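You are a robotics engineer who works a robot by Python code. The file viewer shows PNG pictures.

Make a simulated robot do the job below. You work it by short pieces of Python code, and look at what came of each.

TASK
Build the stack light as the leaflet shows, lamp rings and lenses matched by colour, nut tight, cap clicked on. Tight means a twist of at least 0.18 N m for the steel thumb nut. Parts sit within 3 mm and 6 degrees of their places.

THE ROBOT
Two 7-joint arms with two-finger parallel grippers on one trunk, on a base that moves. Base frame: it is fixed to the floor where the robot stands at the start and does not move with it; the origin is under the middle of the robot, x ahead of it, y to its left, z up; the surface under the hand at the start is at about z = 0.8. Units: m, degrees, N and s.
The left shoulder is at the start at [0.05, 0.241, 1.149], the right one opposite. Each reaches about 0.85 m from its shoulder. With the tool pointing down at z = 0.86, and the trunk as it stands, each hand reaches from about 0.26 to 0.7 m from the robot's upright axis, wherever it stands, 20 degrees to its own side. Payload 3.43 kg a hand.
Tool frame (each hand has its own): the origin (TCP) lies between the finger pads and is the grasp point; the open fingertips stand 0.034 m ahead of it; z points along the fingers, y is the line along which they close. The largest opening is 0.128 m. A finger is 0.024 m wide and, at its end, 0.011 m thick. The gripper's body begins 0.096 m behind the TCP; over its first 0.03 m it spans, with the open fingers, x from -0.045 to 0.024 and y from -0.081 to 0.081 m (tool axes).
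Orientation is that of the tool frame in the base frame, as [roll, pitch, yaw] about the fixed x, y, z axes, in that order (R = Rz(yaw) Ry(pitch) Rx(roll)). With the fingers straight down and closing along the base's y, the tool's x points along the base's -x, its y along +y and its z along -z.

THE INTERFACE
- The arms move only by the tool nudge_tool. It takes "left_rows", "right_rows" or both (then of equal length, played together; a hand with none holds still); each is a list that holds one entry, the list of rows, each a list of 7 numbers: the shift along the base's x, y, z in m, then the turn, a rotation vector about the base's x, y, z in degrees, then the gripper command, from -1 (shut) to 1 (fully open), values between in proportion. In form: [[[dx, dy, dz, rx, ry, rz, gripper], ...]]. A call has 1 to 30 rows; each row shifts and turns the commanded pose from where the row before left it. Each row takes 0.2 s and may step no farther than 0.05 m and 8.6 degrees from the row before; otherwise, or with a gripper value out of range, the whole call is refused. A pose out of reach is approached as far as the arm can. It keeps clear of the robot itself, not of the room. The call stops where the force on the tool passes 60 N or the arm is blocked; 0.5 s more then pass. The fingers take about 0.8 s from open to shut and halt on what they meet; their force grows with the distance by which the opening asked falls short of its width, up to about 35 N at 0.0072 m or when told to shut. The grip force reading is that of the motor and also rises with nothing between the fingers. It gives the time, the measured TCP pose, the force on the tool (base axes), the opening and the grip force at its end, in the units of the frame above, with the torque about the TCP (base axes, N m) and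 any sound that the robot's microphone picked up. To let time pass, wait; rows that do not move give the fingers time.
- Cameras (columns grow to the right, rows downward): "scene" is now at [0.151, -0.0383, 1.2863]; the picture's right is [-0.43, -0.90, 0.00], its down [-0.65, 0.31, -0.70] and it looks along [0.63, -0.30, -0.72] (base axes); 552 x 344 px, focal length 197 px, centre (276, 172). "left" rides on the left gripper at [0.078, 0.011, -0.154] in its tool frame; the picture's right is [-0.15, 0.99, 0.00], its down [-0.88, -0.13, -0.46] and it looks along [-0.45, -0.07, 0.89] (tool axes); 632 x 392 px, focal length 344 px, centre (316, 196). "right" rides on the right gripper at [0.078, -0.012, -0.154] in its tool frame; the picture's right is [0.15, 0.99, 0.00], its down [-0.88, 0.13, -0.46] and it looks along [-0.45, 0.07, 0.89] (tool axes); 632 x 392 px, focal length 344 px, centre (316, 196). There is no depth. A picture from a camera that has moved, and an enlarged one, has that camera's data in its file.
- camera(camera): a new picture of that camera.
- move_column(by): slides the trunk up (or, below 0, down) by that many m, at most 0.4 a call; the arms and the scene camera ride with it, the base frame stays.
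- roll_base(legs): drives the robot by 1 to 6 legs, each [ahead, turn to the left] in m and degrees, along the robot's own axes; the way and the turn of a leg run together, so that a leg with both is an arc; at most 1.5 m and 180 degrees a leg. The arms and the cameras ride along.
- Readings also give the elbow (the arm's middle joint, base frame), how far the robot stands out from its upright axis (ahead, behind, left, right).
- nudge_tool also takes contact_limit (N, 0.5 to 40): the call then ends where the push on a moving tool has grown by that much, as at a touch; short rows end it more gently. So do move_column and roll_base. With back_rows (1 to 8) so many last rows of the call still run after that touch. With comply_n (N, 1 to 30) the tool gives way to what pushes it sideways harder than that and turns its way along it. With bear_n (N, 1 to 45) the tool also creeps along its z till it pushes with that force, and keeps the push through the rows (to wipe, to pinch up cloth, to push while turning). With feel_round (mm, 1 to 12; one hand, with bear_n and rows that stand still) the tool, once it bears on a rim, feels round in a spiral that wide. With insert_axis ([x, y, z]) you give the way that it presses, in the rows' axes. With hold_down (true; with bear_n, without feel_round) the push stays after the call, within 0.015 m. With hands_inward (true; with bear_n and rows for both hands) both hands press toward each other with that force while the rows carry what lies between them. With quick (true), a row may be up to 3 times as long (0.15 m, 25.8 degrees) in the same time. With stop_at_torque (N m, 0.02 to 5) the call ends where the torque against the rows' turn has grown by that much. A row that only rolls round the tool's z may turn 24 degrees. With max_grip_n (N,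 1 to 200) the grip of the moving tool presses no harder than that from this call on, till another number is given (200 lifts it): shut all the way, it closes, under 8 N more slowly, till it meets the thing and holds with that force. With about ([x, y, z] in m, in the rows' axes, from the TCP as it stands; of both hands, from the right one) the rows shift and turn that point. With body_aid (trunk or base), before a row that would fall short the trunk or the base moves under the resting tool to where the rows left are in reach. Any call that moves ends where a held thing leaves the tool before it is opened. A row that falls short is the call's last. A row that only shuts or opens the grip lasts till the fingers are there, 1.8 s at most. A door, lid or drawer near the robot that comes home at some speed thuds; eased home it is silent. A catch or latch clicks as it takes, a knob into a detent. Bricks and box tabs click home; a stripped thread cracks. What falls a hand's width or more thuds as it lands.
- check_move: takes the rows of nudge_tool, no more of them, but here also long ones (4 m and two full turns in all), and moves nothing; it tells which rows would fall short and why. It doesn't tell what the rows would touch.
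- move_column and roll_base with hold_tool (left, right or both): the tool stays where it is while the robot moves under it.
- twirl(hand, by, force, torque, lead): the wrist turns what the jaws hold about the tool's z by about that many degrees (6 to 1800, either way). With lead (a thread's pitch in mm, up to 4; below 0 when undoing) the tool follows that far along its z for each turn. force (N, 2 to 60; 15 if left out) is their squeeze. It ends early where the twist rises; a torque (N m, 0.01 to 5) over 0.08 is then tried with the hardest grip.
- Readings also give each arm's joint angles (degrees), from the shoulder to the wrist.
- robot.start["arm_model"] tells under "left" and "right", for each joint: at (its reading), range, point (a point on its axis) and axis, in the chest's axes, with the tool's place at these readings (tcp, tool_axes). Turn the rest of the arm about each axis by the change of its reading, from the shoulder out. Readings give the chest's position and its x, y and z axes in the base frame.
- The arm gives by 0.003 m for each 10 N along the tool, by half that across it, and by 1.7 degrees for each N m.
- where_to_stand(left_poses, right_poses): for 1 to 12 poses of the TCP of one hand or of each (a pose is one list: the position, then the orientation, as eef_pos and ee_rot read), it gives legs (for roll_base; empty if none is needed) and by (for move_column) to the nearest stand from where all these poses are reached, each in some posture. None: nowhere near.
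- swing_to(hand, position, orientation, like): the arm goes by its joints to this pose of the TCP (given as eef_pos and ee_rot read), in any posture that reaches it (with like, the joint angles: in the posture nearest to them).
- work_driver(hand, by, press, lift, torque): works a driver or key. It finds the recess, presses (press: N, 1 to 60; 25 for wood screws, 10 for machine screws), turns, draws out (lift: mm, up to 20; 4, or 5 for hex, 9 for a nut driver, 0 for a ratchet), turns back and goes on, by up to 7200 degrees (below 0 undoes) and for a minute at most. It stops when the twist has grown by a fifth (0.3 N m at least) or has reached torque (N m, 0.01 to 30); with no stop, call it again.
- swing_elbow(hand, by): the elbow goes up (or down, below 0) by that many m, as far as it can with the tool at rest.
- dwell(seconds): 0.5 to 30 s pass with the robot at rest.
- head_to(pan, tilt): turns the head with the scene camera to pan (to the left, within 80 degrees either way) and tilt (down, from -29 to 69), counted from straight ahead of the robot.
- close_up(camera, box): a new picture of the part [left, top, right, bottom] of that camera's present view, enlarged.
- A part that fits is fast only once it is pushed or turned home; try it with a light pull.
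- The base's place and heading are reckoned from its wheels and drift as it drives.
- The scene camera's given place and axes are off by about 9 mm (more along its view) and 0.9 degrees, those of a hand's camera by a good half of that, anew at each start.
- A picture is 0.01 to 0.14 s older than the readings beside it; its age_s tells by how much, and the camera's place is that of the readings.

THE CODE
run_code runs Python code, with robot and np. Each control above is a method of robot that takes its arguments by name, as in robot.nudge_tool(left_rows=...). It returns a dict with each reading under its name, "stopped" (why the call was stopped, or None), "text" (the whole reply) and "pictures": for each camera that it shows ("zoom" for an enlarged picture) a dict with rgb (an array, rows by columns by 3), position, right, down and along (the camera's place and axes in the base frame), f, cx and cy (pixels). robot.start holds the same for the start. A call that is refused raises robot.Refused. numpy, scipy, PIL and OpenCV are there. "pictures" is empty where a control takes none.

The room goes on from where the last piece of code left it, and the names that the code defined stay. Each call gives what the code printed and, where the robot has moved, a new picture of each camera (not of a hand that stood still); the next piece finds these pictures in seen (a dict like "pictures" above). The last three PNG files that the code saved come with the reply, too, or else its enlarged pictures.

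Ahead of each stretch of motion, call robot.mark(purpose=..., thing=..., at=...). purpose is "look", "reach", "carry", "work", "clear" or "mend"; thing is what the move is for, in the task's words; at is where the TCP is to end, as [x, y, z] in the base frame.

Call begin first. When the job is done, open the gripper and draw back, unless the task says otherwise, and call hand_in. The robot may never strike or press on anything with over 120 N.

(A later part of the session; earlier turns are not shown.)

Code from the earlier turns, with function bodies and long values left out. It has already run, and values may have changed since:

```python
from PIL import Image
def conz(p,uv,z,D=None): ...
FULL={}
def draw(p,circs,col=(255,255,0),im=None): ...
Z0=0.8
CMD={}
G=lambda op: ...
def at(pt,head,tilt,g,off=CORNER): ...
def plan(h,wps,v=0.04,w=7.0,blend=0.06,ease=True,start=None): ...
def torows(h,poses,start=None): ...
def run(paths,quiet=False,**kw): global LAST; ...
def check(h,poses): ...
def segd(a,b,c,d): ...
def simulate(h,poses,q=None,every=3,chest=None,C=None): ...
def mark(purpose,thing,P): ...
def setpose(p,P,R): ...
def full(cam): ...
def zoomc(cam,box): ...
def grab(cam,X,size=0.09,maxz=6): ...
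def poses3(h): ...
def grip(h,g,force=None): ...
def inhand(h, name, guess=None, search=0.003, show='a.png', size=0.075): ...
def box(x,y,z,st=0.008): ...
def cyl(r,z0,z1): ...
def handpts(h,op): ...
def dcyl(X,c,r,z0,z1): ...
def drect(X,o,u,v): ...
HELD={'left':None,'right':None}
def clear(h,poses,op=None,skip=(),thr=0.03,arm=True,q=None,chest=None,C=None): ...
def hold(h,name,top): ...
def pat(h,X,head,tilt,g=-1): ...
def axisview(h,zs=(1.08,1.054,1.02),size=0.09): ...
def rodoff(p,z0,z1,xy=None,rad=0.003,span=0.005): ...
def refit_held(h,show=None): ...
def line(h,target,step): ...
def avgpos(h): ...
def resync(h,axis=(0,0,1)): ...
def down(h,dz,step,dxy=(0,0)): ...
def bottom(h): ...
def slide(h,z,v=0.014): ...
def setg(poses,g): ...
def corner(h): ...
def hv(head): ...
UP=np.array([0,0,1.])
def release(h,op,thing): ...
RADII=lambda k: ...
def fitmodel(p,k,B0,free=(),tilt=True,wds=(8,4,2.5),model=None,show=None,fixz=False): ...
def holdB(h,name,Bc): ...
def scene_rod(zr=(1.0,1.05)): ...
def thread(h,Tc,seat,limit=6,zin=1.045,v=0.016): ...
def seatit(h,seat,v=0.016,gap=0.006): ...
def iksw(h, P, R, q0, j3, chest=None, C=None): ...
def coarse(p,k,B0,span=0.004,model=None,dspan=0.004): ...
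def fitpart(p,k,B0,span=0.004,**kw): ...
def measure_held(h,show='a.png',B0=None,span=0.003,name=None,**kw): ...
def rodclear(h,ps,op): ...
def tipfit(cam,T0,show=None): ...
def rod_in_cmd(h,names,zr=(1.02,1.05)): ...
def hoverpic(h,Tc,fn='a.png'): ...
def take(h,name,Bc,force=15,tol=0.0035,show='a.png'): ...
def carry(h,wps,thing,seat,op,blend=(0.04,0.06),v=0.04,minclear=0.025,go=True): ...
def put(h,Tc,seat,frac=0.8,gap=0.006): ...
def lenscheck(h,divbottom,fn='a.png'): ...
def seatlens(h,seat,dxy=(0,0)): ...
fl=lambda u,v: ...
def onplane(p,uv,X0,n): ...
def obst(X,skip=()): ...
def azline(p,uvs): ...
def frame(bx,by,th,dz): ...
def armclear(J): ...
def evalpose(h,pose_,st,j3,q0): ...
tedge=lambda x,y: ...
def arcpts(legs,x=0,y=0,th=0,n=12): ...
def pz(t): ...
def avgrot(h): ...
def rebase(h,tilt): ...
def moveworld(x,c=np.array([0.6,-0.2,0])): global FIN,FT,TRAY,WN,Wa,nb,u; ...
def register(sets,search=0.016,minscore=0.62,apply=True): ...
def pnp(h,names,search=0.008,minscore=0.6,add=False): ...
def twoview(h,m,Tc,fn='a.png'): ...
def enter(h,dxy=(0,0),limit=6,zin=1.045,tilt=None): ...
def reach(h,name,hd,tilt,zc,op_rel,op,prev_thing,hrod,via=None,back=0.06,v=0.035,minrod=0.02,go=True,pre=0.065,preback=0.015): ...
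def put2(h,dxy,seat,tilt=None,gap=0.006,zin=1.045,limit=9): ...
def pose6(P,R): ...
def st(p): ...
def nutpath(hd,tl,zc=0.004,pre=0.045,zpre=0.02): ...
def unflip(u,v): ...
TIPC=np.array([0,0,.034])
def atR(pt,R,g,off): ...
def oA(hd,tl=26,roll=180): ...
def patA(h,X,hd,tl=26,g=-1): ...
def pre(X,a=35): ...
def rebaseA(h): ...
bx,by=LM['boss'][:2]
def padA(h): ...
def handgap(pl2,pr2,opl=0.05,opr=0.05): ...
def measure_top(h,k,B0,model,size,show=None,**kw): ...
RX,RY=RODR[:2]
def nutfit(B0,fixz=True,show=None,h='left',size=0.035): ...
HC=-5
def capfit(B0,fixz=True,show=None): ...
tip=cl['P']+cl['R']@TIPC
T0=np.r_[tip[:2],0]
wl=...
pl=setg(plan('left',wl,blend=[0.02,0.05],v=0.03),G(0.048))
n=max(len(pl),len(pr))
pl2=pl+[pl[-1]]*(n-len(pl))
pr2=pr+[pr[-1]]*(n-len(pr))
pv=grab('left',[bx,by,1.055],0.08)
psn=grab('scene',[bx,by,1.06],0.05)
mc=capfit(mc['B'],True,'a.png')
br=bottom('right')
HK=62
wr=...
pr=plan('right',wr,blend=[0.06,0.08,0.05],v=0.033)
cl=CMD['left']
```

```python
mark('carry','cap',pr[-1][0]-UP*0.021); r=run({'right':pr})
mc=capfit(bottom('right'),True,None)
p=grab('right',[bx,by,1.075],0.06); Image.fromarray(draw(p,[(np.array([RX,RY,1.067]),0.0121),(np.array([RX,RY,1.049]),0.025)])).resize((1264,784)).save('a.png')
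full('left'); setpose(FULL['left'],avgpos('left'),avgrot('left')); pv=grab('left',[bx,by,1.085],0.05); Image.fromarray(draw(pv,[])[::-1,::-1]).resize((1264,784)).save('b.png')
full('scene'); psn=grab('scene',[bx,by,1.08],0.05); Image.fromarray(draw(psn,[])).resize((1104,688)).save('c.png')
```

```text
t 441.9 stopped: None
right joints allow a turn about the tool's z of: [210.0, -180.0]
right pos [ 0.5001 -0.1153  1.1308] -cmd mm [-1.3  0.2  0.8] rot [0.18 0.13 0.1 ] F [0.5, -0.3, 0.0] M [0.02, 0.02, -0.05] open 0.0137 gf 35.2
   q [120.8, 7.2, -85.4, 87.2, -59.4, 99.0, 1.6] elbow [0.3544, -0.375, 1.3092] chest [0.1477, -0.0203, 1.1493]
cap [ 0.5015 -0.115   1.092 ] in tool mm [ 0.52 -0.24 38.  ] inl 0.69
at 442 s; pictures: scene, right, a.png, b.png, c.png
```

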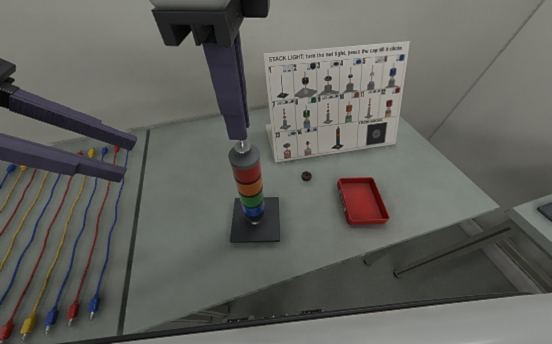

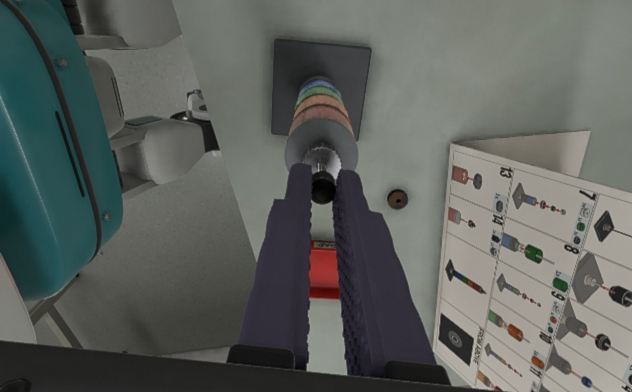

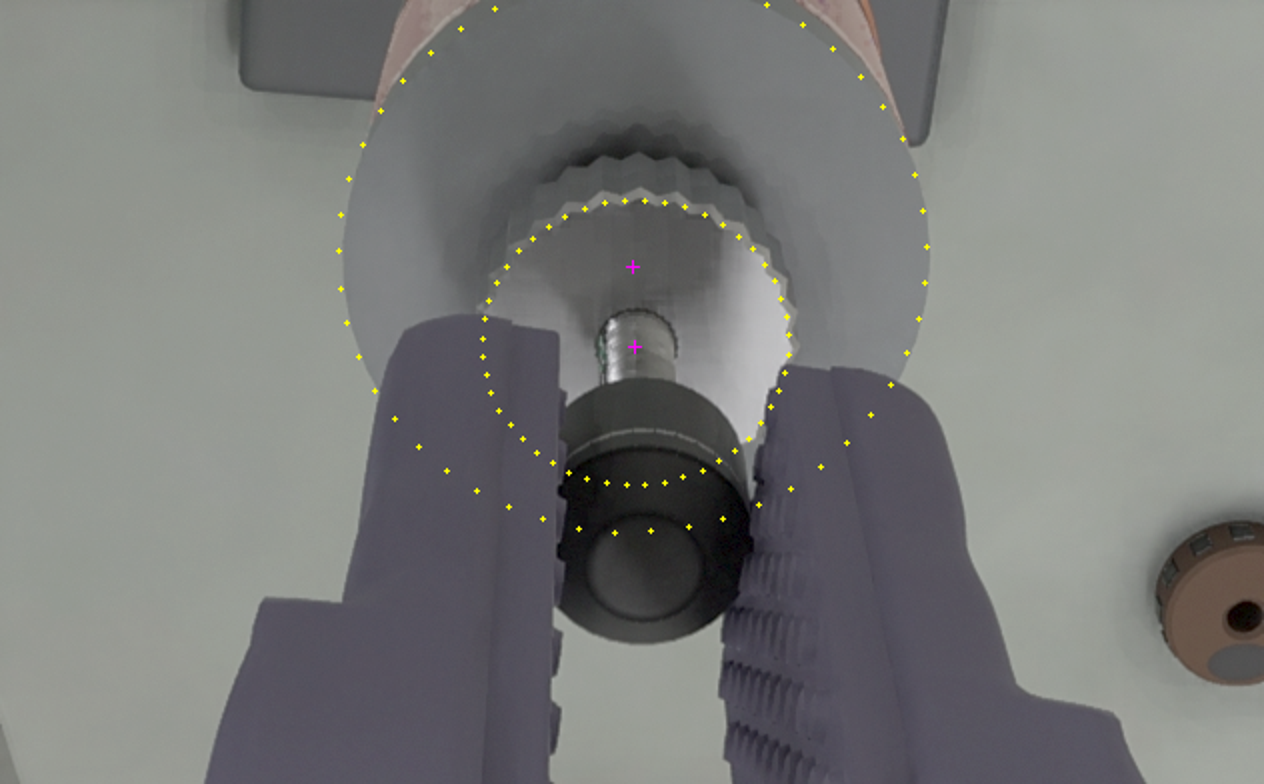

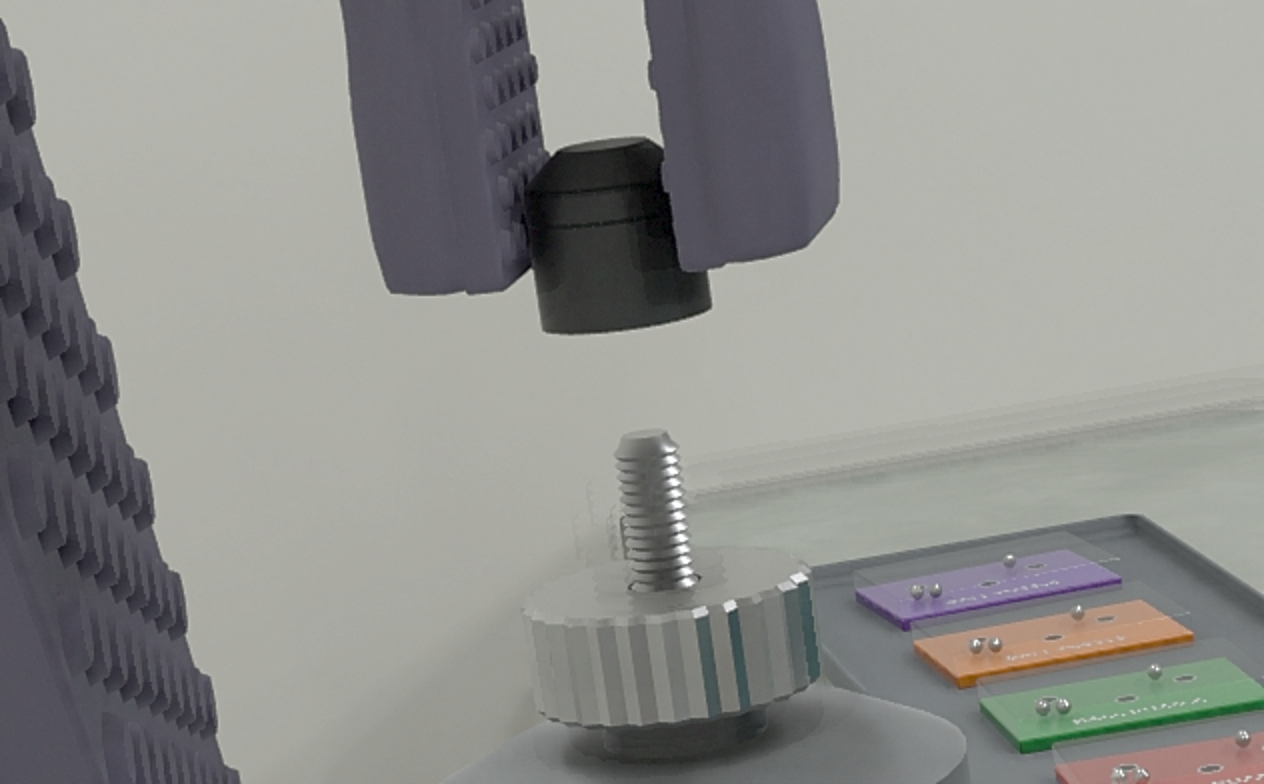

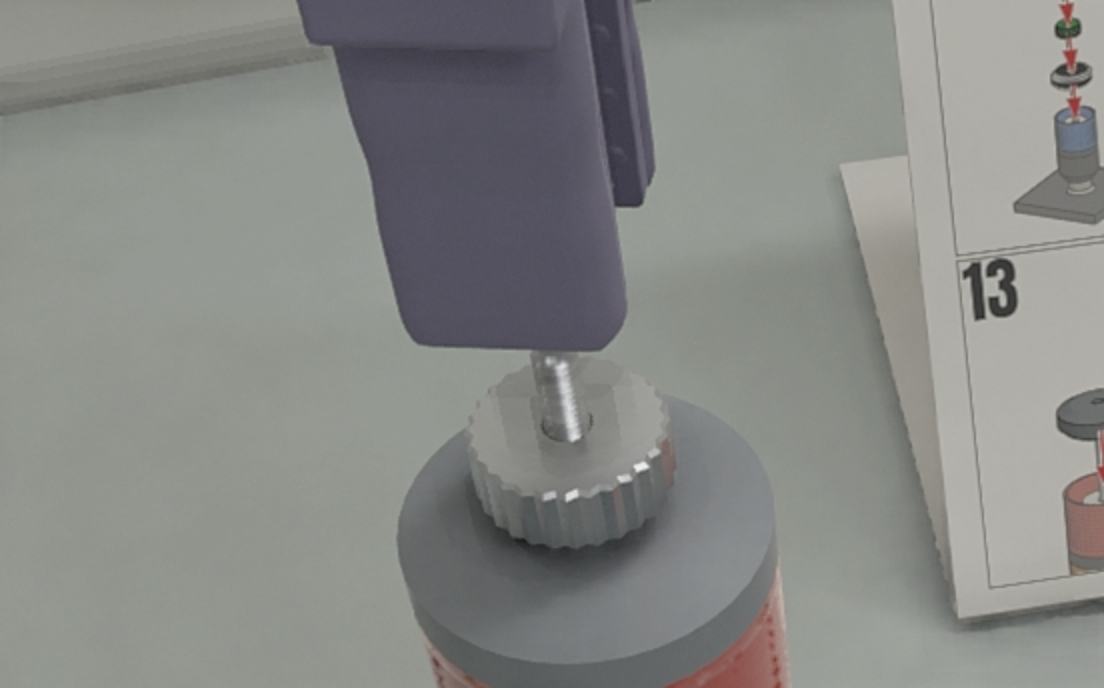

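```python
c=CMD['right']; b=bottom('right')-UP*0.0012; P1=c['P']+[-0.0001,0,0]
zs=[1.088,1.0845,1.0815]+list(np.arange(1.0795,1.0595,-0.0015))
mark('work','cap',P1+[0,0,1.071-b[2]])
r=run({'right':[(P1+[0,0,z-b[2]],c['R'],c['g']) for z in zs]},contact_limit=25)
print(r['text'])
print('hand',avgpos('right'),'cap bottom if no slip',avgpos('right')[2]-0.0392)
full('left'); setpose(FULL['left'],avgpos('left'),avgrot('left')); pv=grab('left',[bx,by,1.075],0.05); Image.fromarray(draw(pv,[])[::-1,::-1]).resize((1264,784)).save('b.png')
```

```text
t 445.6 stopped: None
right joints allow a turn about the tool's z of: [210.0, -180.0] | heard: snap
right pos [ 0.5006 -0.1143  1.1082] -cmd mm [-0.7  1.2  9. ] rot [ 0.35 -0.19 -0.1 ] F [0.1, -0.4, 23.4] M [0.01, -0.02, 0.05] open 0.0138 gf 35.2
   q [118.9, 7.9, -86.4, 89.9, -61.2, 96.6, 2.7] elbow [0.3576, -0.3775, 1.3001] chest [0.1466, -0.0192, 1.1482]
t: 445.6
left_eef_pos: [0.5455, 0.0634, 1.0944]
left_ee_rot: [179.0, 46.1, 74.2]
left_force: [-0.2, -0.6, -0.1]
left_moment: [0.0, -0.03, 0.0]
left_opening: 0.048
left_gripper_force: 0.1
left_joint angles: [93.8, 84.1, -71.8, 121.2, 134.1, -74.9, -45.1]
left_elbow: [0.4261, 0.457, 1.1576]
right_eef_pos: [0.5006, -0.1143, 1.1082]
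right_ee_rot: [-180.0, -0.4, 61.9]
right_force: [0.1, -0.4, 23.4]
right_moment: [0.01, -0.02, 0.05]
right_opening: 0.0138
right_gripper_force: 35.2
right_joint angles: [118.9, 7.9, -86.4, 89.9, -61.2, 96.6, 2.7]
right_elbow: [0.3576, -0.3775, 1.3001]
right joints allow a turn about the tool's z of: [210.0, -180.0]
trunk travel left (down, up): [-0.32, 0.081]
robot x, y, heading: [0.1449, -0.0159, -20.3]
stands out: [0.432, 0.28, 0.611, 0.317]
chest position: [0.1466, -0.0192, 1.1482]
chest axes: [[0.9396, -0.3423, 0.0013], [0.3423, 0.9396, 0.0001], [-0.0013, 0.0003, 1.0]]
head pan, tilt: [-5.1, 52.1]
heard: snap
hand [ 0.501  -0.115   1.1092] cap bottom if no slip 1.0699793783408122
at 446 s; pictures: scene, right, b.png
```

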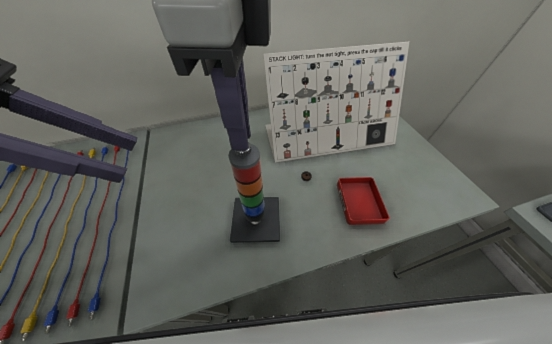

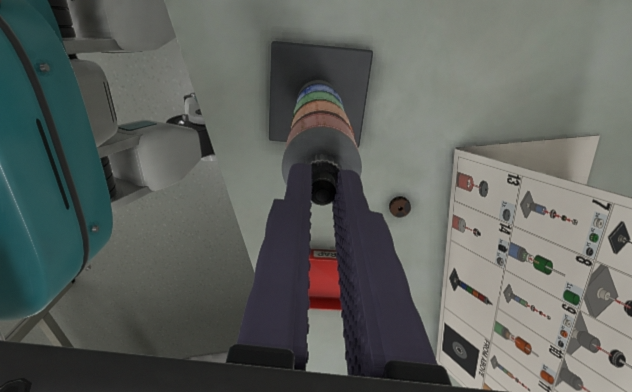

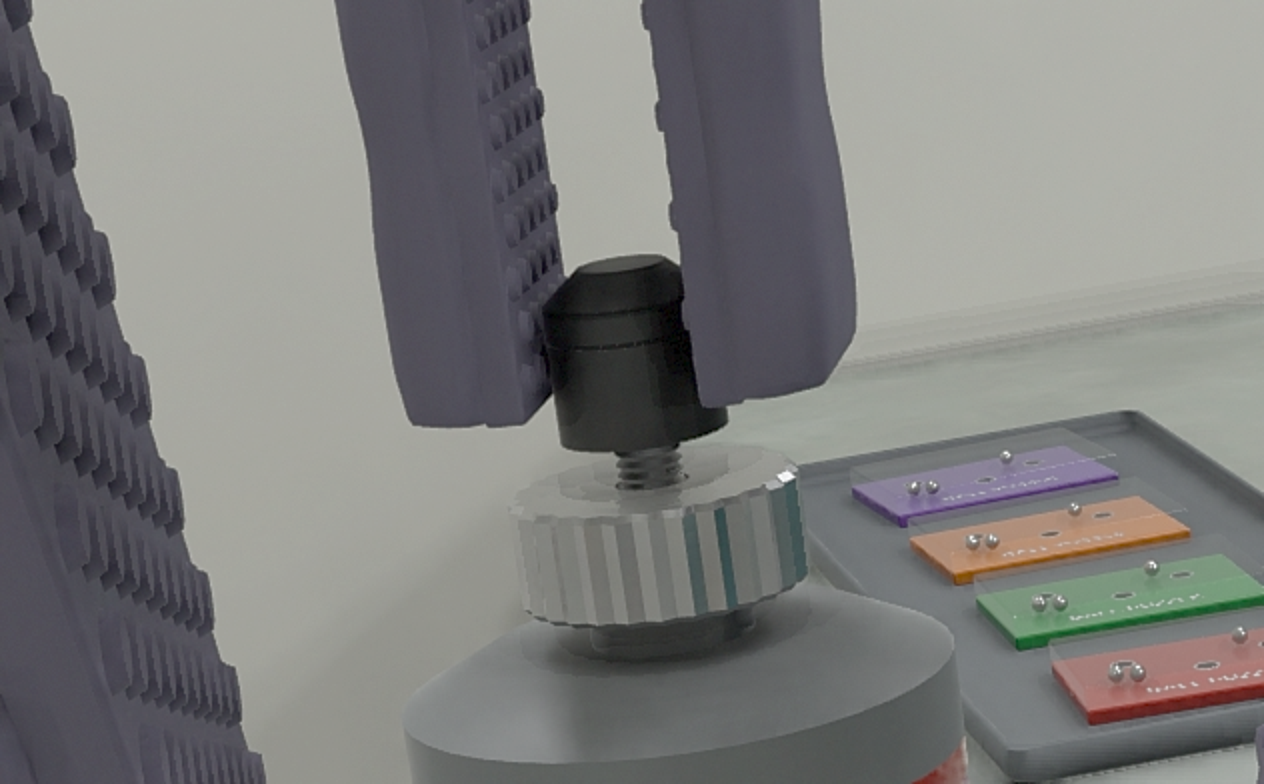

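```python
c=CMD['right']
r=run({'right':[(c['P']+UP*z,c['R'],-1) for z in (0.003,0.0058,0.0072,0.0072,0.0072)]},quiet=True); f=r['right_mean force'][2]; print('after easing',r['right_mean force'],r['right_eef_pos'])
c=CMD['right']; dz=min(0.003,max(0.0005,(f+3.0)*0.00033)); print(dz)
r=run({'right':[(c['P']+UP*z,c['R'],-1) for z in (dz*0.5,dz,dz,dz,dz)]}); print(r['right_mean force'],[l for l in r['text'].split('\n') if 'heard' in l])
full('left'); setpose(FULL['left'],avgpos('left'),avgrot('left')); pv=grab('left',[bx,by,1.075],0.05); Image.fromarray(draw(pv,[])[::-1,::-1]).resize((1264,784)).save('b.png')
```

```text
after easing [0.28, 0.79, 7.9] [0.5007, -0.1143, 1.1081]
0.003
t 447.8 stopped: None
left_mean force: [0.21, -0.4, 0.29] | right_mean force: [1.19, 2.16, 1.79] | right joints allow a turn about the tool's z of: [210.0, -180.0]
right pos [ 0.5008 -0.1144  1.1082] -cmd mm [-0.5  1.1 -1.2] rot [0.23 0.22 0.  ] F [1.8, 1.9, 1.6] M [0.03, -0.06, 0.04] open 0.0137 gf 35.0
   q [118.9, 7.8, -86.4, 89.6, -60.9, 97.0, 2.6] elbow [0.3604, -0.3788, 1.2989] chest [0.1477, -0.0193, 1.1478]
[1.19, 2.16, 1.79] []
at 448 s; pictures: scene, b.png
```

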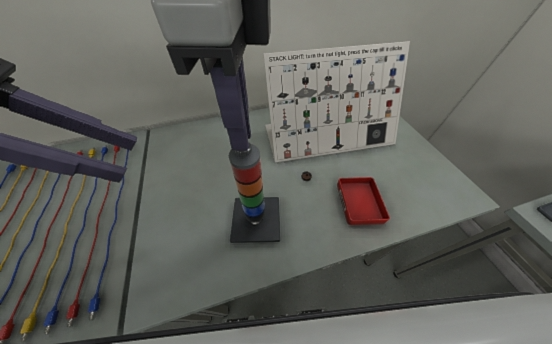

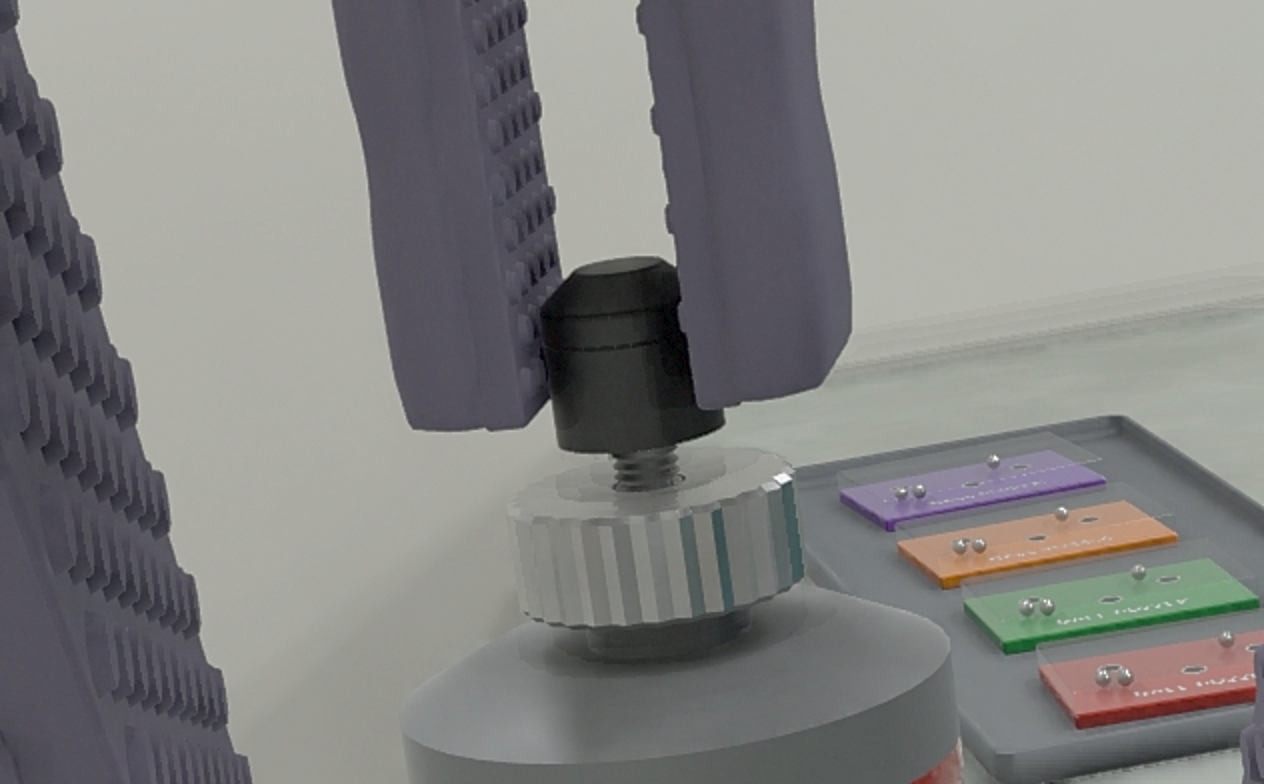

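```python
c=CMD['right']; dz=0.0024
r=run({'right':[(c['P']+UP*z+[-0.0002,-0.0003,0],c['R'],-1) for z in (dz*0.5,dz,dz,dz,dz)]}); print(r['right_mean force'],[l for l in r['text'].split('\n') if 'heard' in l])
full('left'); setpose(FULL['left'],avgpos('left'),avgrot('left')); pv=grab('left',[bx,by,1.075],0.05); Image.fromarray(draw(pv,[])[::-1,::-1]).resize((1264,784)).save('b.png')
```

```text
t 448.9 stopped: None
left_mean force: [0.31, 0.1, 0.2] | right_mean force: [1.51, 2.24, -1.77] | right joints allow a turn about the tool's z of: [210.0, -180.0]
right pos [ 0.5008 -0.1144  1.1082] -cmd mm [-0.3  1.4 -3.6] rot [0.14 0.26 0.  ] F [0.9, 2.7, -1.4] M [0.06, -0.06, -0.01] open 0.0137 gf 34.7
   q [118.9, 7.7, -86.4, 89.6, -60.8, 97.0, 2.6] elbow [0.3604, -0.3788, 1.2989] chest [0.1479, -0.0194, 1.1478]
[1.51, 2.24, -1.77] []
at 449 s; pictures: scene, b.png
```

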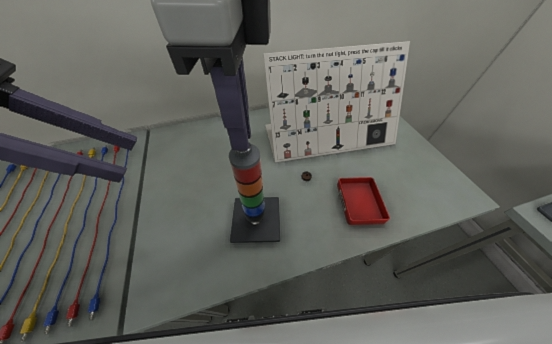

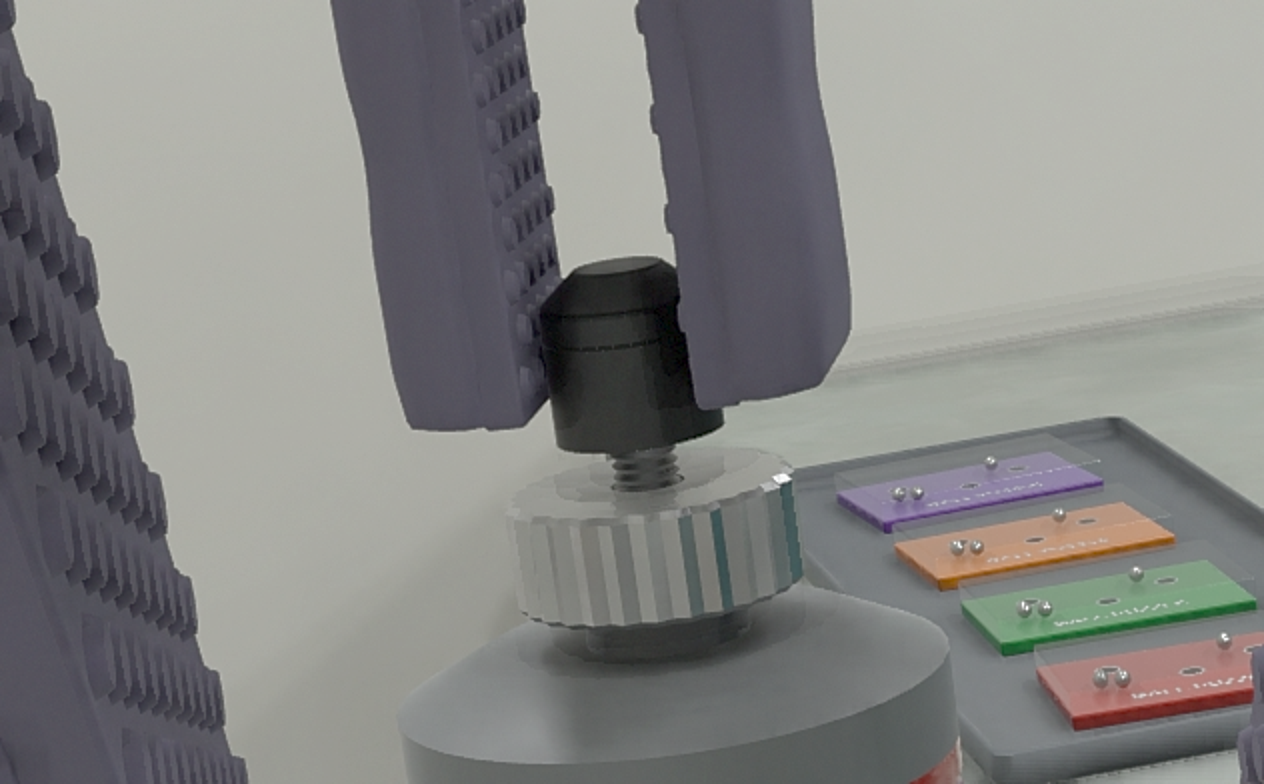

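```python
c=CMD['right']; dz=0.0014
r=run({'right':[(c['P']+UP*z+[0.0004,0.0006,0],c['R'],-1) for z in (dz*0.6,dz,dz,dz)]}); print(r['right_mean force'],[l for l in r['text'].split('\n') if 'heard' in l])
full('left'); setpose(FULL['left'],avgpos('left'),avgrot('left')); pv=grab('left',[bx,by,1.075],0.05); Image.fromarray(draw(pv,[])[::-1,::-1]).resize((1264,784)).save('b.png')
```

```text
t 450.0 stopped: None
left_mean force: [0.19, -0.7, 0.27] | right_mean force: [-0.4, 0.4, -2.47] | right joints allow a turn about the tool's z of: [210.0, -180.0] | heard: pop
right pos [ 0.5015 -0.1161  1.1131] -cmd mm [-0.  -0.9 -0.1] rot [ 0.1  0.4 -0. ] F [0.6, 0.2, -0.5] M [-0.01, 0.01, -0.02] open 0.0137 gf 35.4
   q [119.2, 7.5, -86.2, 89.0, -60.6, 97.5, 2.5] elbow [0.3605, -0.374, 1.3023] chest [0.1479, -0.0197, 1.1479]
[-0.4, 0.4, -2.47] ['heard: pop']
at 450 s; pictures: scene, right, b.png
```

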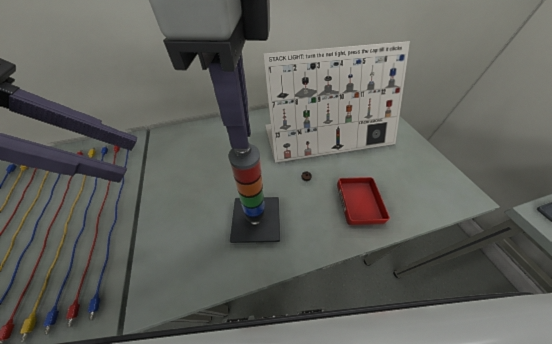

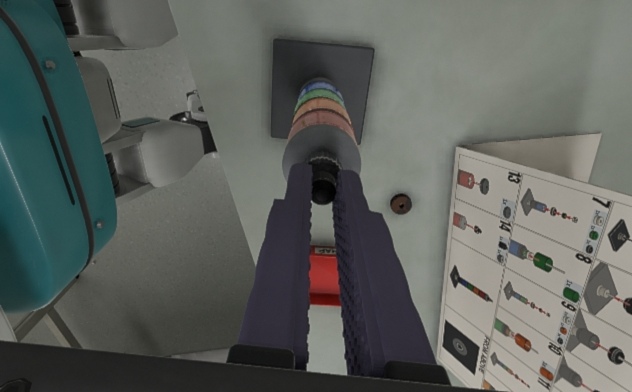

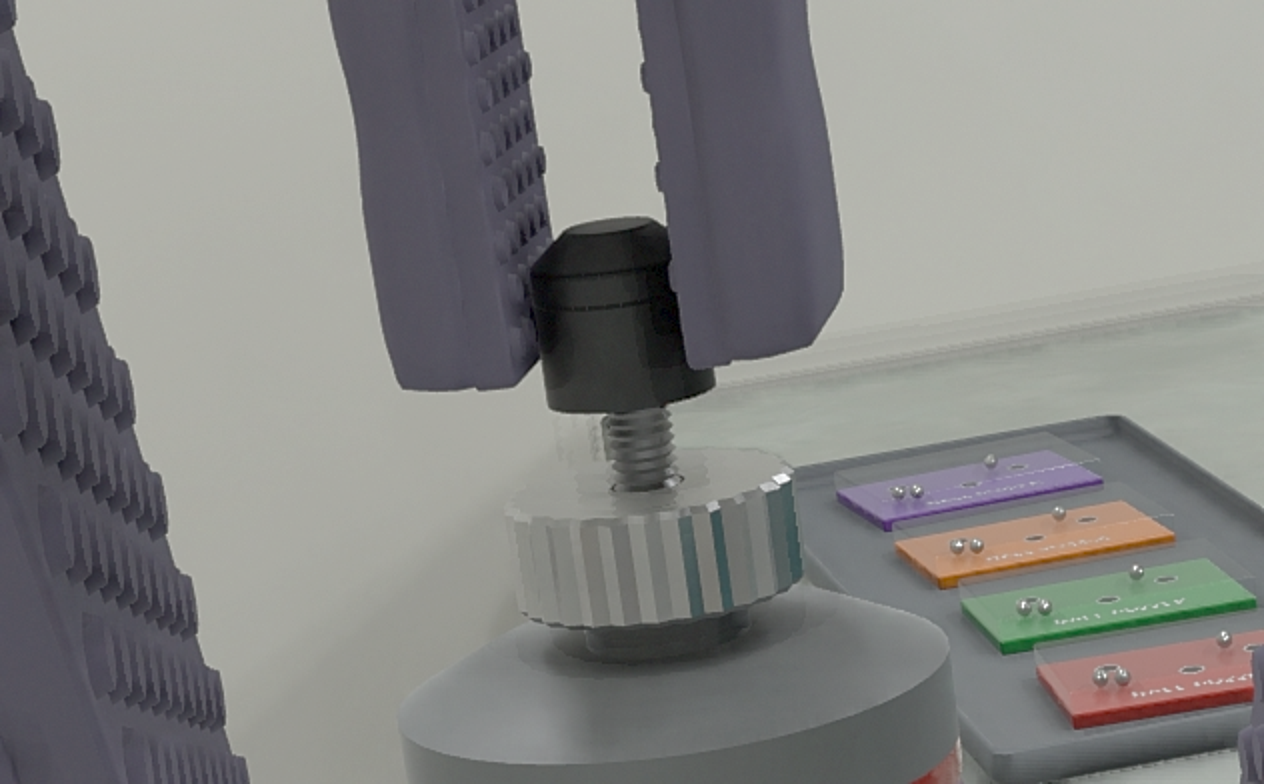

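```python
c=CMD['right']; P1=c['P']+[-0.0005,-0.0001,0]; zb=c['P'][2]-0.0382; print('cap bottom now',zb)
mark('mend','cap',np.r_[P1[:2],1.1085])
r=run({'right':[(P1+UP*z,c['R'],-1) for z in (0.003,0.007,0.010,0.011)]},quiet=True); print(r['right_force'])
full('left'); setpose(FULL['left'],avgpos('left'),avgrot('left')); pv=grab('left',[bx,by,1.075],0.05); Image.fromarray(draw(pv,[])[::-1,::-1]).resize((1264,784)).save('a.png')
zs=[1.083,1.081]+list(np.arange(1.079,1.0575,-0.0015))
r=run({'right':[(P1+[0,0,z-zb],c['R'],-1) for z in zs]},contact_limit=32); print([l for l in r['text'].split('\n') if 'heard' in l])
full('left'); setpose(FULL['left'],avgpos('left'),avgrot('left')); pv=grab('left',[bx,by,1.075],0.05); Image.fromarray(draw(pv,[])[::-1,::-1]).resize((1264,784)).save('b.png')
print(CMD['right']['P'],avgpos('right'))
```

```text
cap bottom now 1.0750000068948158
[-0.3, -0.5, -0.2]
t 454.8 stopped: None
right joints allow a turn about the tool's z of: [210.0, -180.0] | heard: snap
right pos [ 0.501  -0.1159  1.1067] -cmd mm [-0.  -0.6 10.5] rot [ 0.4 -0.1  0. ] F [0.8, -0.3, 23.1] M [-0.01, 0.01, 0.03] open 0.0138 gf 34.5
   q [118.4, 8.0, -86.3, 90.3, -61.6, 96.5, 3.0] elbow [0.3584, -0.3785, 1.2986] chest [0.1466, -0.0194, 1.1492]
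['heard: snap']
[ 0.501  -0.1153  1.0962] [ 0.5004 -0.1154  1.1065]
at 455 s; pictures: scene, right, a.png, b.png
```

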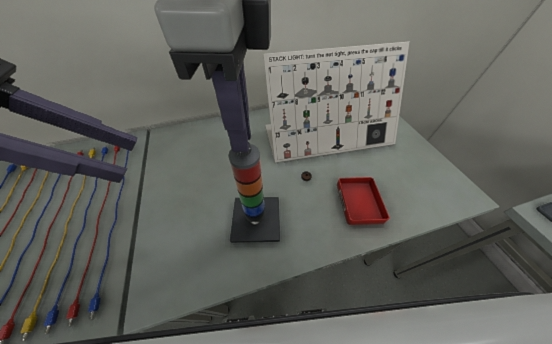

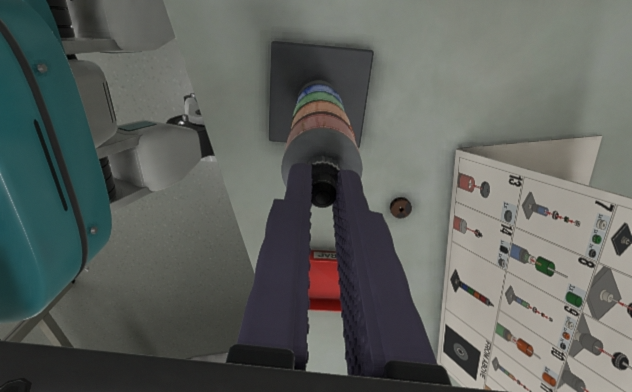

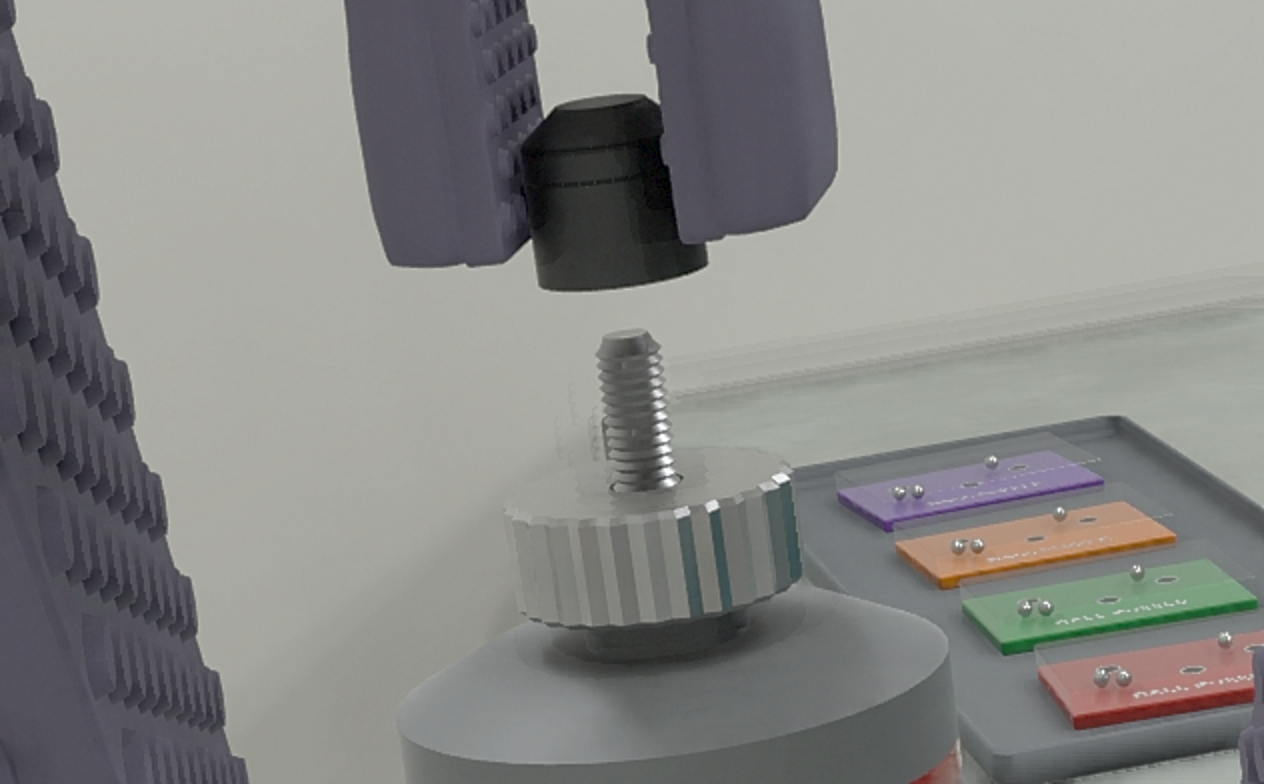

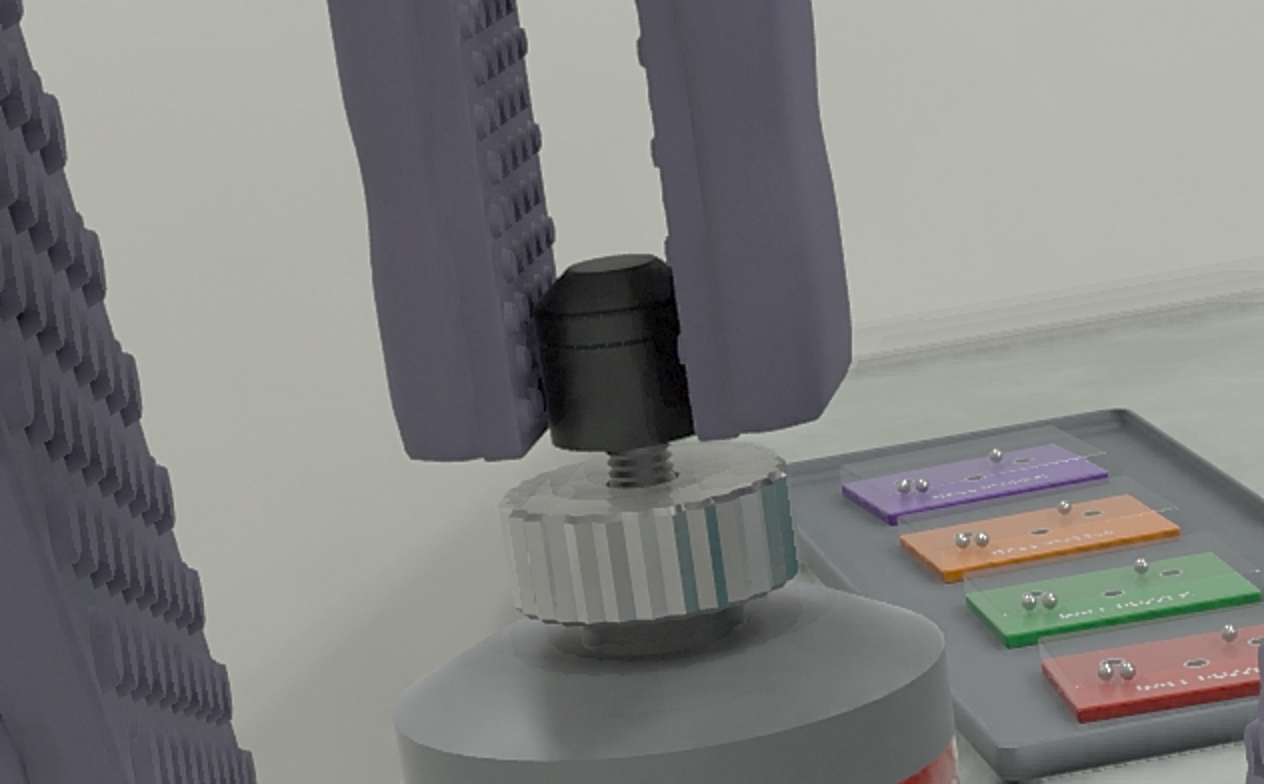

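```python
c=CMD['right']; mark('work','cap',c['P']+UP*0.012)
r=run({'right':[(c['P']+UP*z+[0.0002,0.0002,0],c['R'],-1) for z in (0.004,0.008,0.0105,0.0105,0.0105,0.0105)]},quiet=True); f=r['right_mean force'][2]; print('after easing',r['right_mean force'],r['right_force'],[l for l in r['text'].split('\n') if 'heard' in l])
f=min(f,r['right_force'][2]+0.4)
if f>-0.9:
    c=CMD['right']; dz=min(0.0022,(f+1.3)*0.00055); print(dz)
    r=run({'right':[(c['P']+UP*z,c['R'],-1) for z in (dz*0.6,dz,dz,dz,dz)]}); print(r['right_mean force'],[l for l in r['text'].split('\n') if 'heard' in l])
full('left'); setpose(FULL['left'],avgpos('left'),avgrot('left')); pv=grab('left',[bx,by,1.075],0.05); Image.fromarray(draw(pv,[])[::-1,::-1]).resize((1264,784)).save('b.png')
```

```text
after easing [-0.5, -0.31, -0.65] [-1.5, 0.8, 0.4] []
0.0003575
t 457.2 stopped: None
left_mean force: [0.21, -0.24, -0.08] | right_mean force: [-0.66, -0.08, -0.38] | right joints allow a turn about the tool's z of: [210.0, -180.0]
right pos [ 0.5013 -0.1159  1.1066] -cmd mm [ 0.1 -0.8 -0.5] rot [ 0.05  0.31 -0.  ] F [0.5, -0.2, -1.0] M [-0.03, -0.03, -0.03] open 0.0137 gf 34.7
   q [118.4, 7.6, -86.4, 89.8, -61.3, 97.0, 2.9] elbow [0.3616, -0.3766, 1.296] chest [0.148, -0.0201, 1.1493]
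[-0.66, -0.08, -0.38] []
at 457 s; pictures: scene, b.png
```

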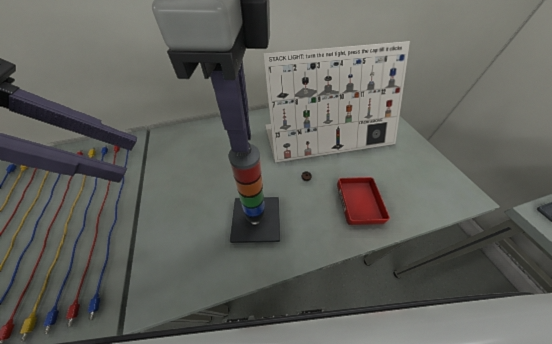

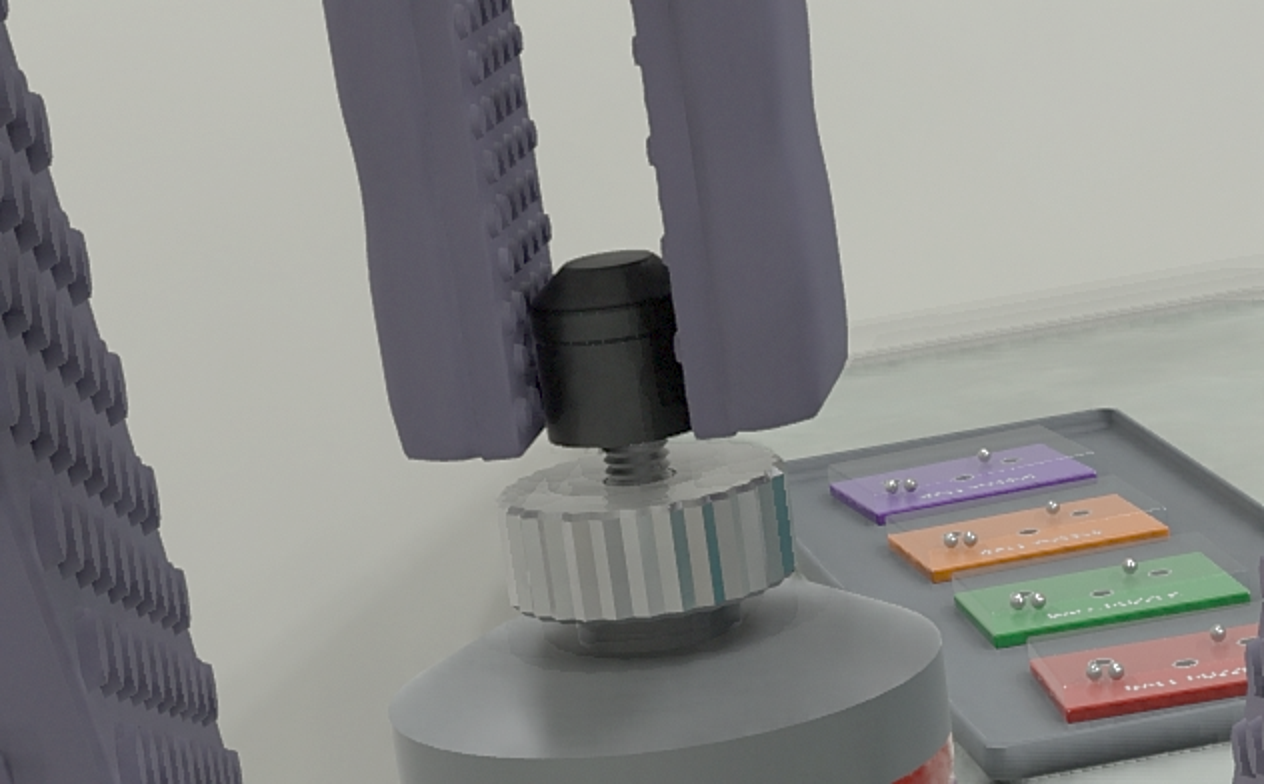

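```python
c=CMD['right']; dz=0.0008
r=run({'right':[(c['P']+UP*z,c['R'],-1) for z in (dz,dz,dz,dz,dz)]}); print(r['right_mean force'],[l for l in r['text'].split('\n') if 'heard' in l])
full('left'); setpose(FULL['left'],avgpos('left'),avgrot('left')); pv=grab('left',[bx,by,1.075],0.05); Image.fromarray(draw(pv,[])[::-1,::-1]).resize((1264,784)).save('b.png')
```

```text
t 458.3 stopped: None
left_mean force: [-0.11, -0.03, 0.11] | right_mean force: [-0.59, 0.14, -2.96] | right joints allow a turn about the tool's z of: [210.0, -180.0]
right pos [ 0.5013 -0.1158  1.1067] -cmd mm [ 0.1 -0.7 -1.2] rot [ 0.06  0.54 -0.  ] F [-1.1, -0.3, -3.4] M [-0.02, -0.03, -0.03] open 0.0137 gf 34.9
   q [118.4, 7.6, -86.4, 89.8, -61.2, 97.0, 2.9] elbow [0.3616, -0.3766, 1.296] chest [0.1481, -0.0201, 1.1493]
[-0.59, 0.14, -2.96] []
at 458 s; pictures: scene, b.png
```

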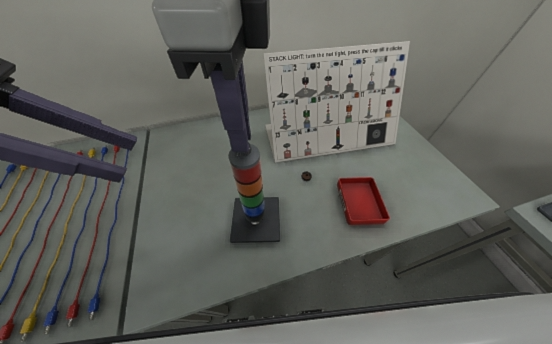

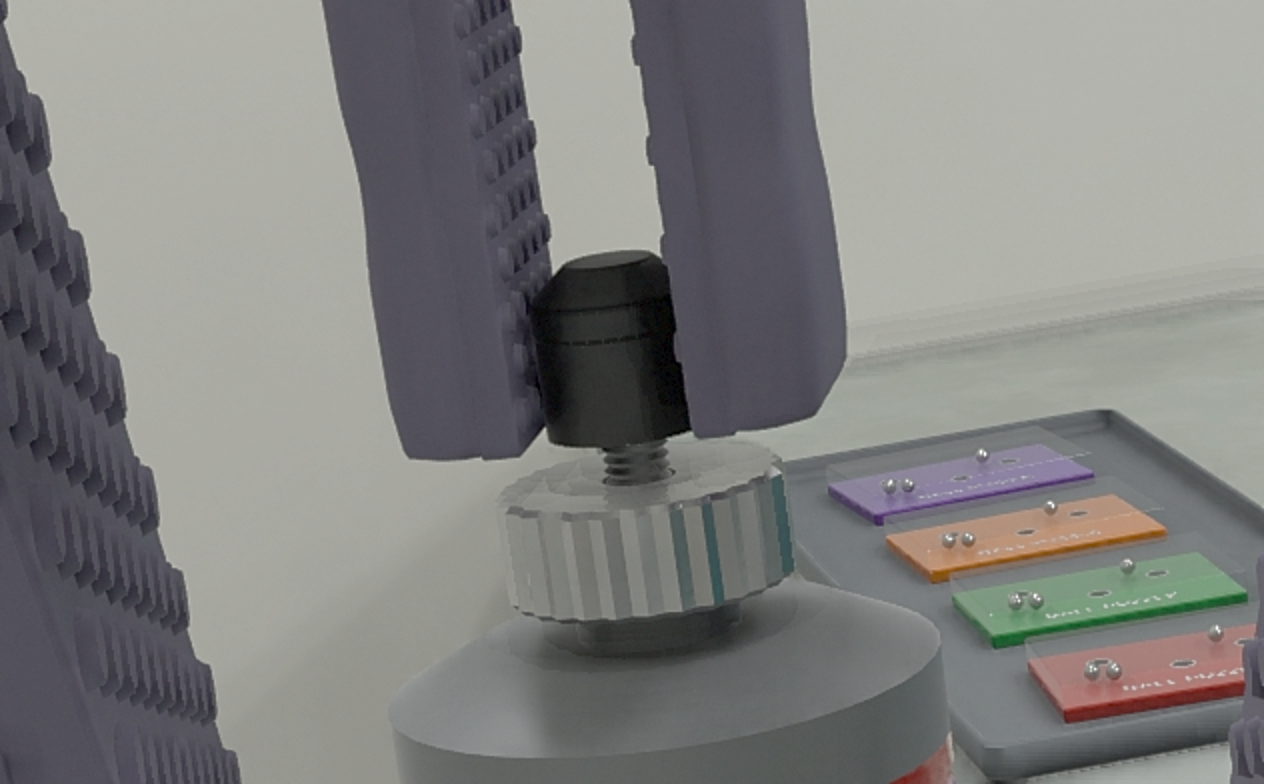

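```python
c=CMD['right']; P1=c['P']-UP*0.0014
mark('clear','cap',[0.43,-0.33,1.11])
r=run({'right':[(P1,c['R'],G(0.06)),(P1,c['R'],G(0.06))]}); print([l for l in r['text'].split('\n') if 'heard' in l]); HELD['right']=None
if r['right_opening']>0.035:
    tip=P1+c['R']@TIPC; T0=np.r_[tip[:2],0]
    wr=[atR(tip+UP*0.04,oA(HK,0),G(0.06),TIPC),atR([0.47,-0.22,1.11],oA(50,10),G(0.07),TIPC),atR([0.44,-0.32,1.07],oA(35,22),G(0.07),TIPC)]
    pr=plan('right',wr,blend=[0.02,0.05],v=0.03); clear('right',pr,thr=0.04); tx=robot.check_move(right_rows=[torows('right',pr)])['text']; print(tx)
    if 'every row is in reach' in tx:
        r=run({'right':pr}); print([l for l in r['text'].split('\n') if 'heard' in l])
full('left'); setpose(FULL['left'],avgpos('left'),avgrot('left')); pv=grab('left',[bx,by,1.065],0.06); Image.fromarray(draw(pv,[])[::-1,::-1]).resize((1264,784)).save('a.png')
z=zoomc('left',[130,10,510,245]); Image.fromarray(draw(z,[])[::-1,::-1]).resize((1264,784)).save('b.png')
full('scene'); psn=grab('scene',[bx,by,0.97],0.19); Image.fromarray(draw(psn,[])).resize((1104,688)).save('c.png')
```

```text
t 459.4 stopped: None
right joints allow a turn about the tool's z of: [210.0, -180.0]
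right pos [ 0.5013 -0.1159  1.1064] -cmd mm [ 0.1 -0.8 -0.1] rot [ 0.06  0.54 -0.1 ] F [-0.3, 0.0, 0.2] M [0.02, 0.01, 0.0] open 0.0595 gf 0.1
   q [119.3, 7.7, -87.5, 89.9, -60.5, 96.1, 2.6] elbow [0.3598, -0.3732, 1.2996] chest [0.148, -0.02, 1.1498]
[]
11 rows; near: {'rod': (0.027, 0), 'stack': (0.018, 0)}
   ik err 0.0002 q end [117.  65. -84. 125. -66.  86.   9.] min [117.   7. -87.  87. -66.  86.   1.] max [122.  65. -84. 125. -58.  99.  10.] elbow [ 0.144 -0.565  1.22 ]
every row is in reach
t 462.2 stopped: None
right joints allow a turn about the tool's z of: [170.0, -180.0]
right pos [ 0.4295 -0.3283  1.1012] -cmd mm [-0.1 -1.  -0.3] rot [0.21 0.51 0.09] F [0.2, 0.6, -0.1] M [0.01, -0.01, 0.04] open 0.07 gf 0.1
   q [116.0, 64.8, -82.7, 123.9, -65.5, 86.9, 9.1] elbow [0.1463, -0.5631, 1.2175] chest [0.1481, -0.02, 1.1493]
[]
at 462 s; pictures: scene, right, a.png, b.png, c.png
```

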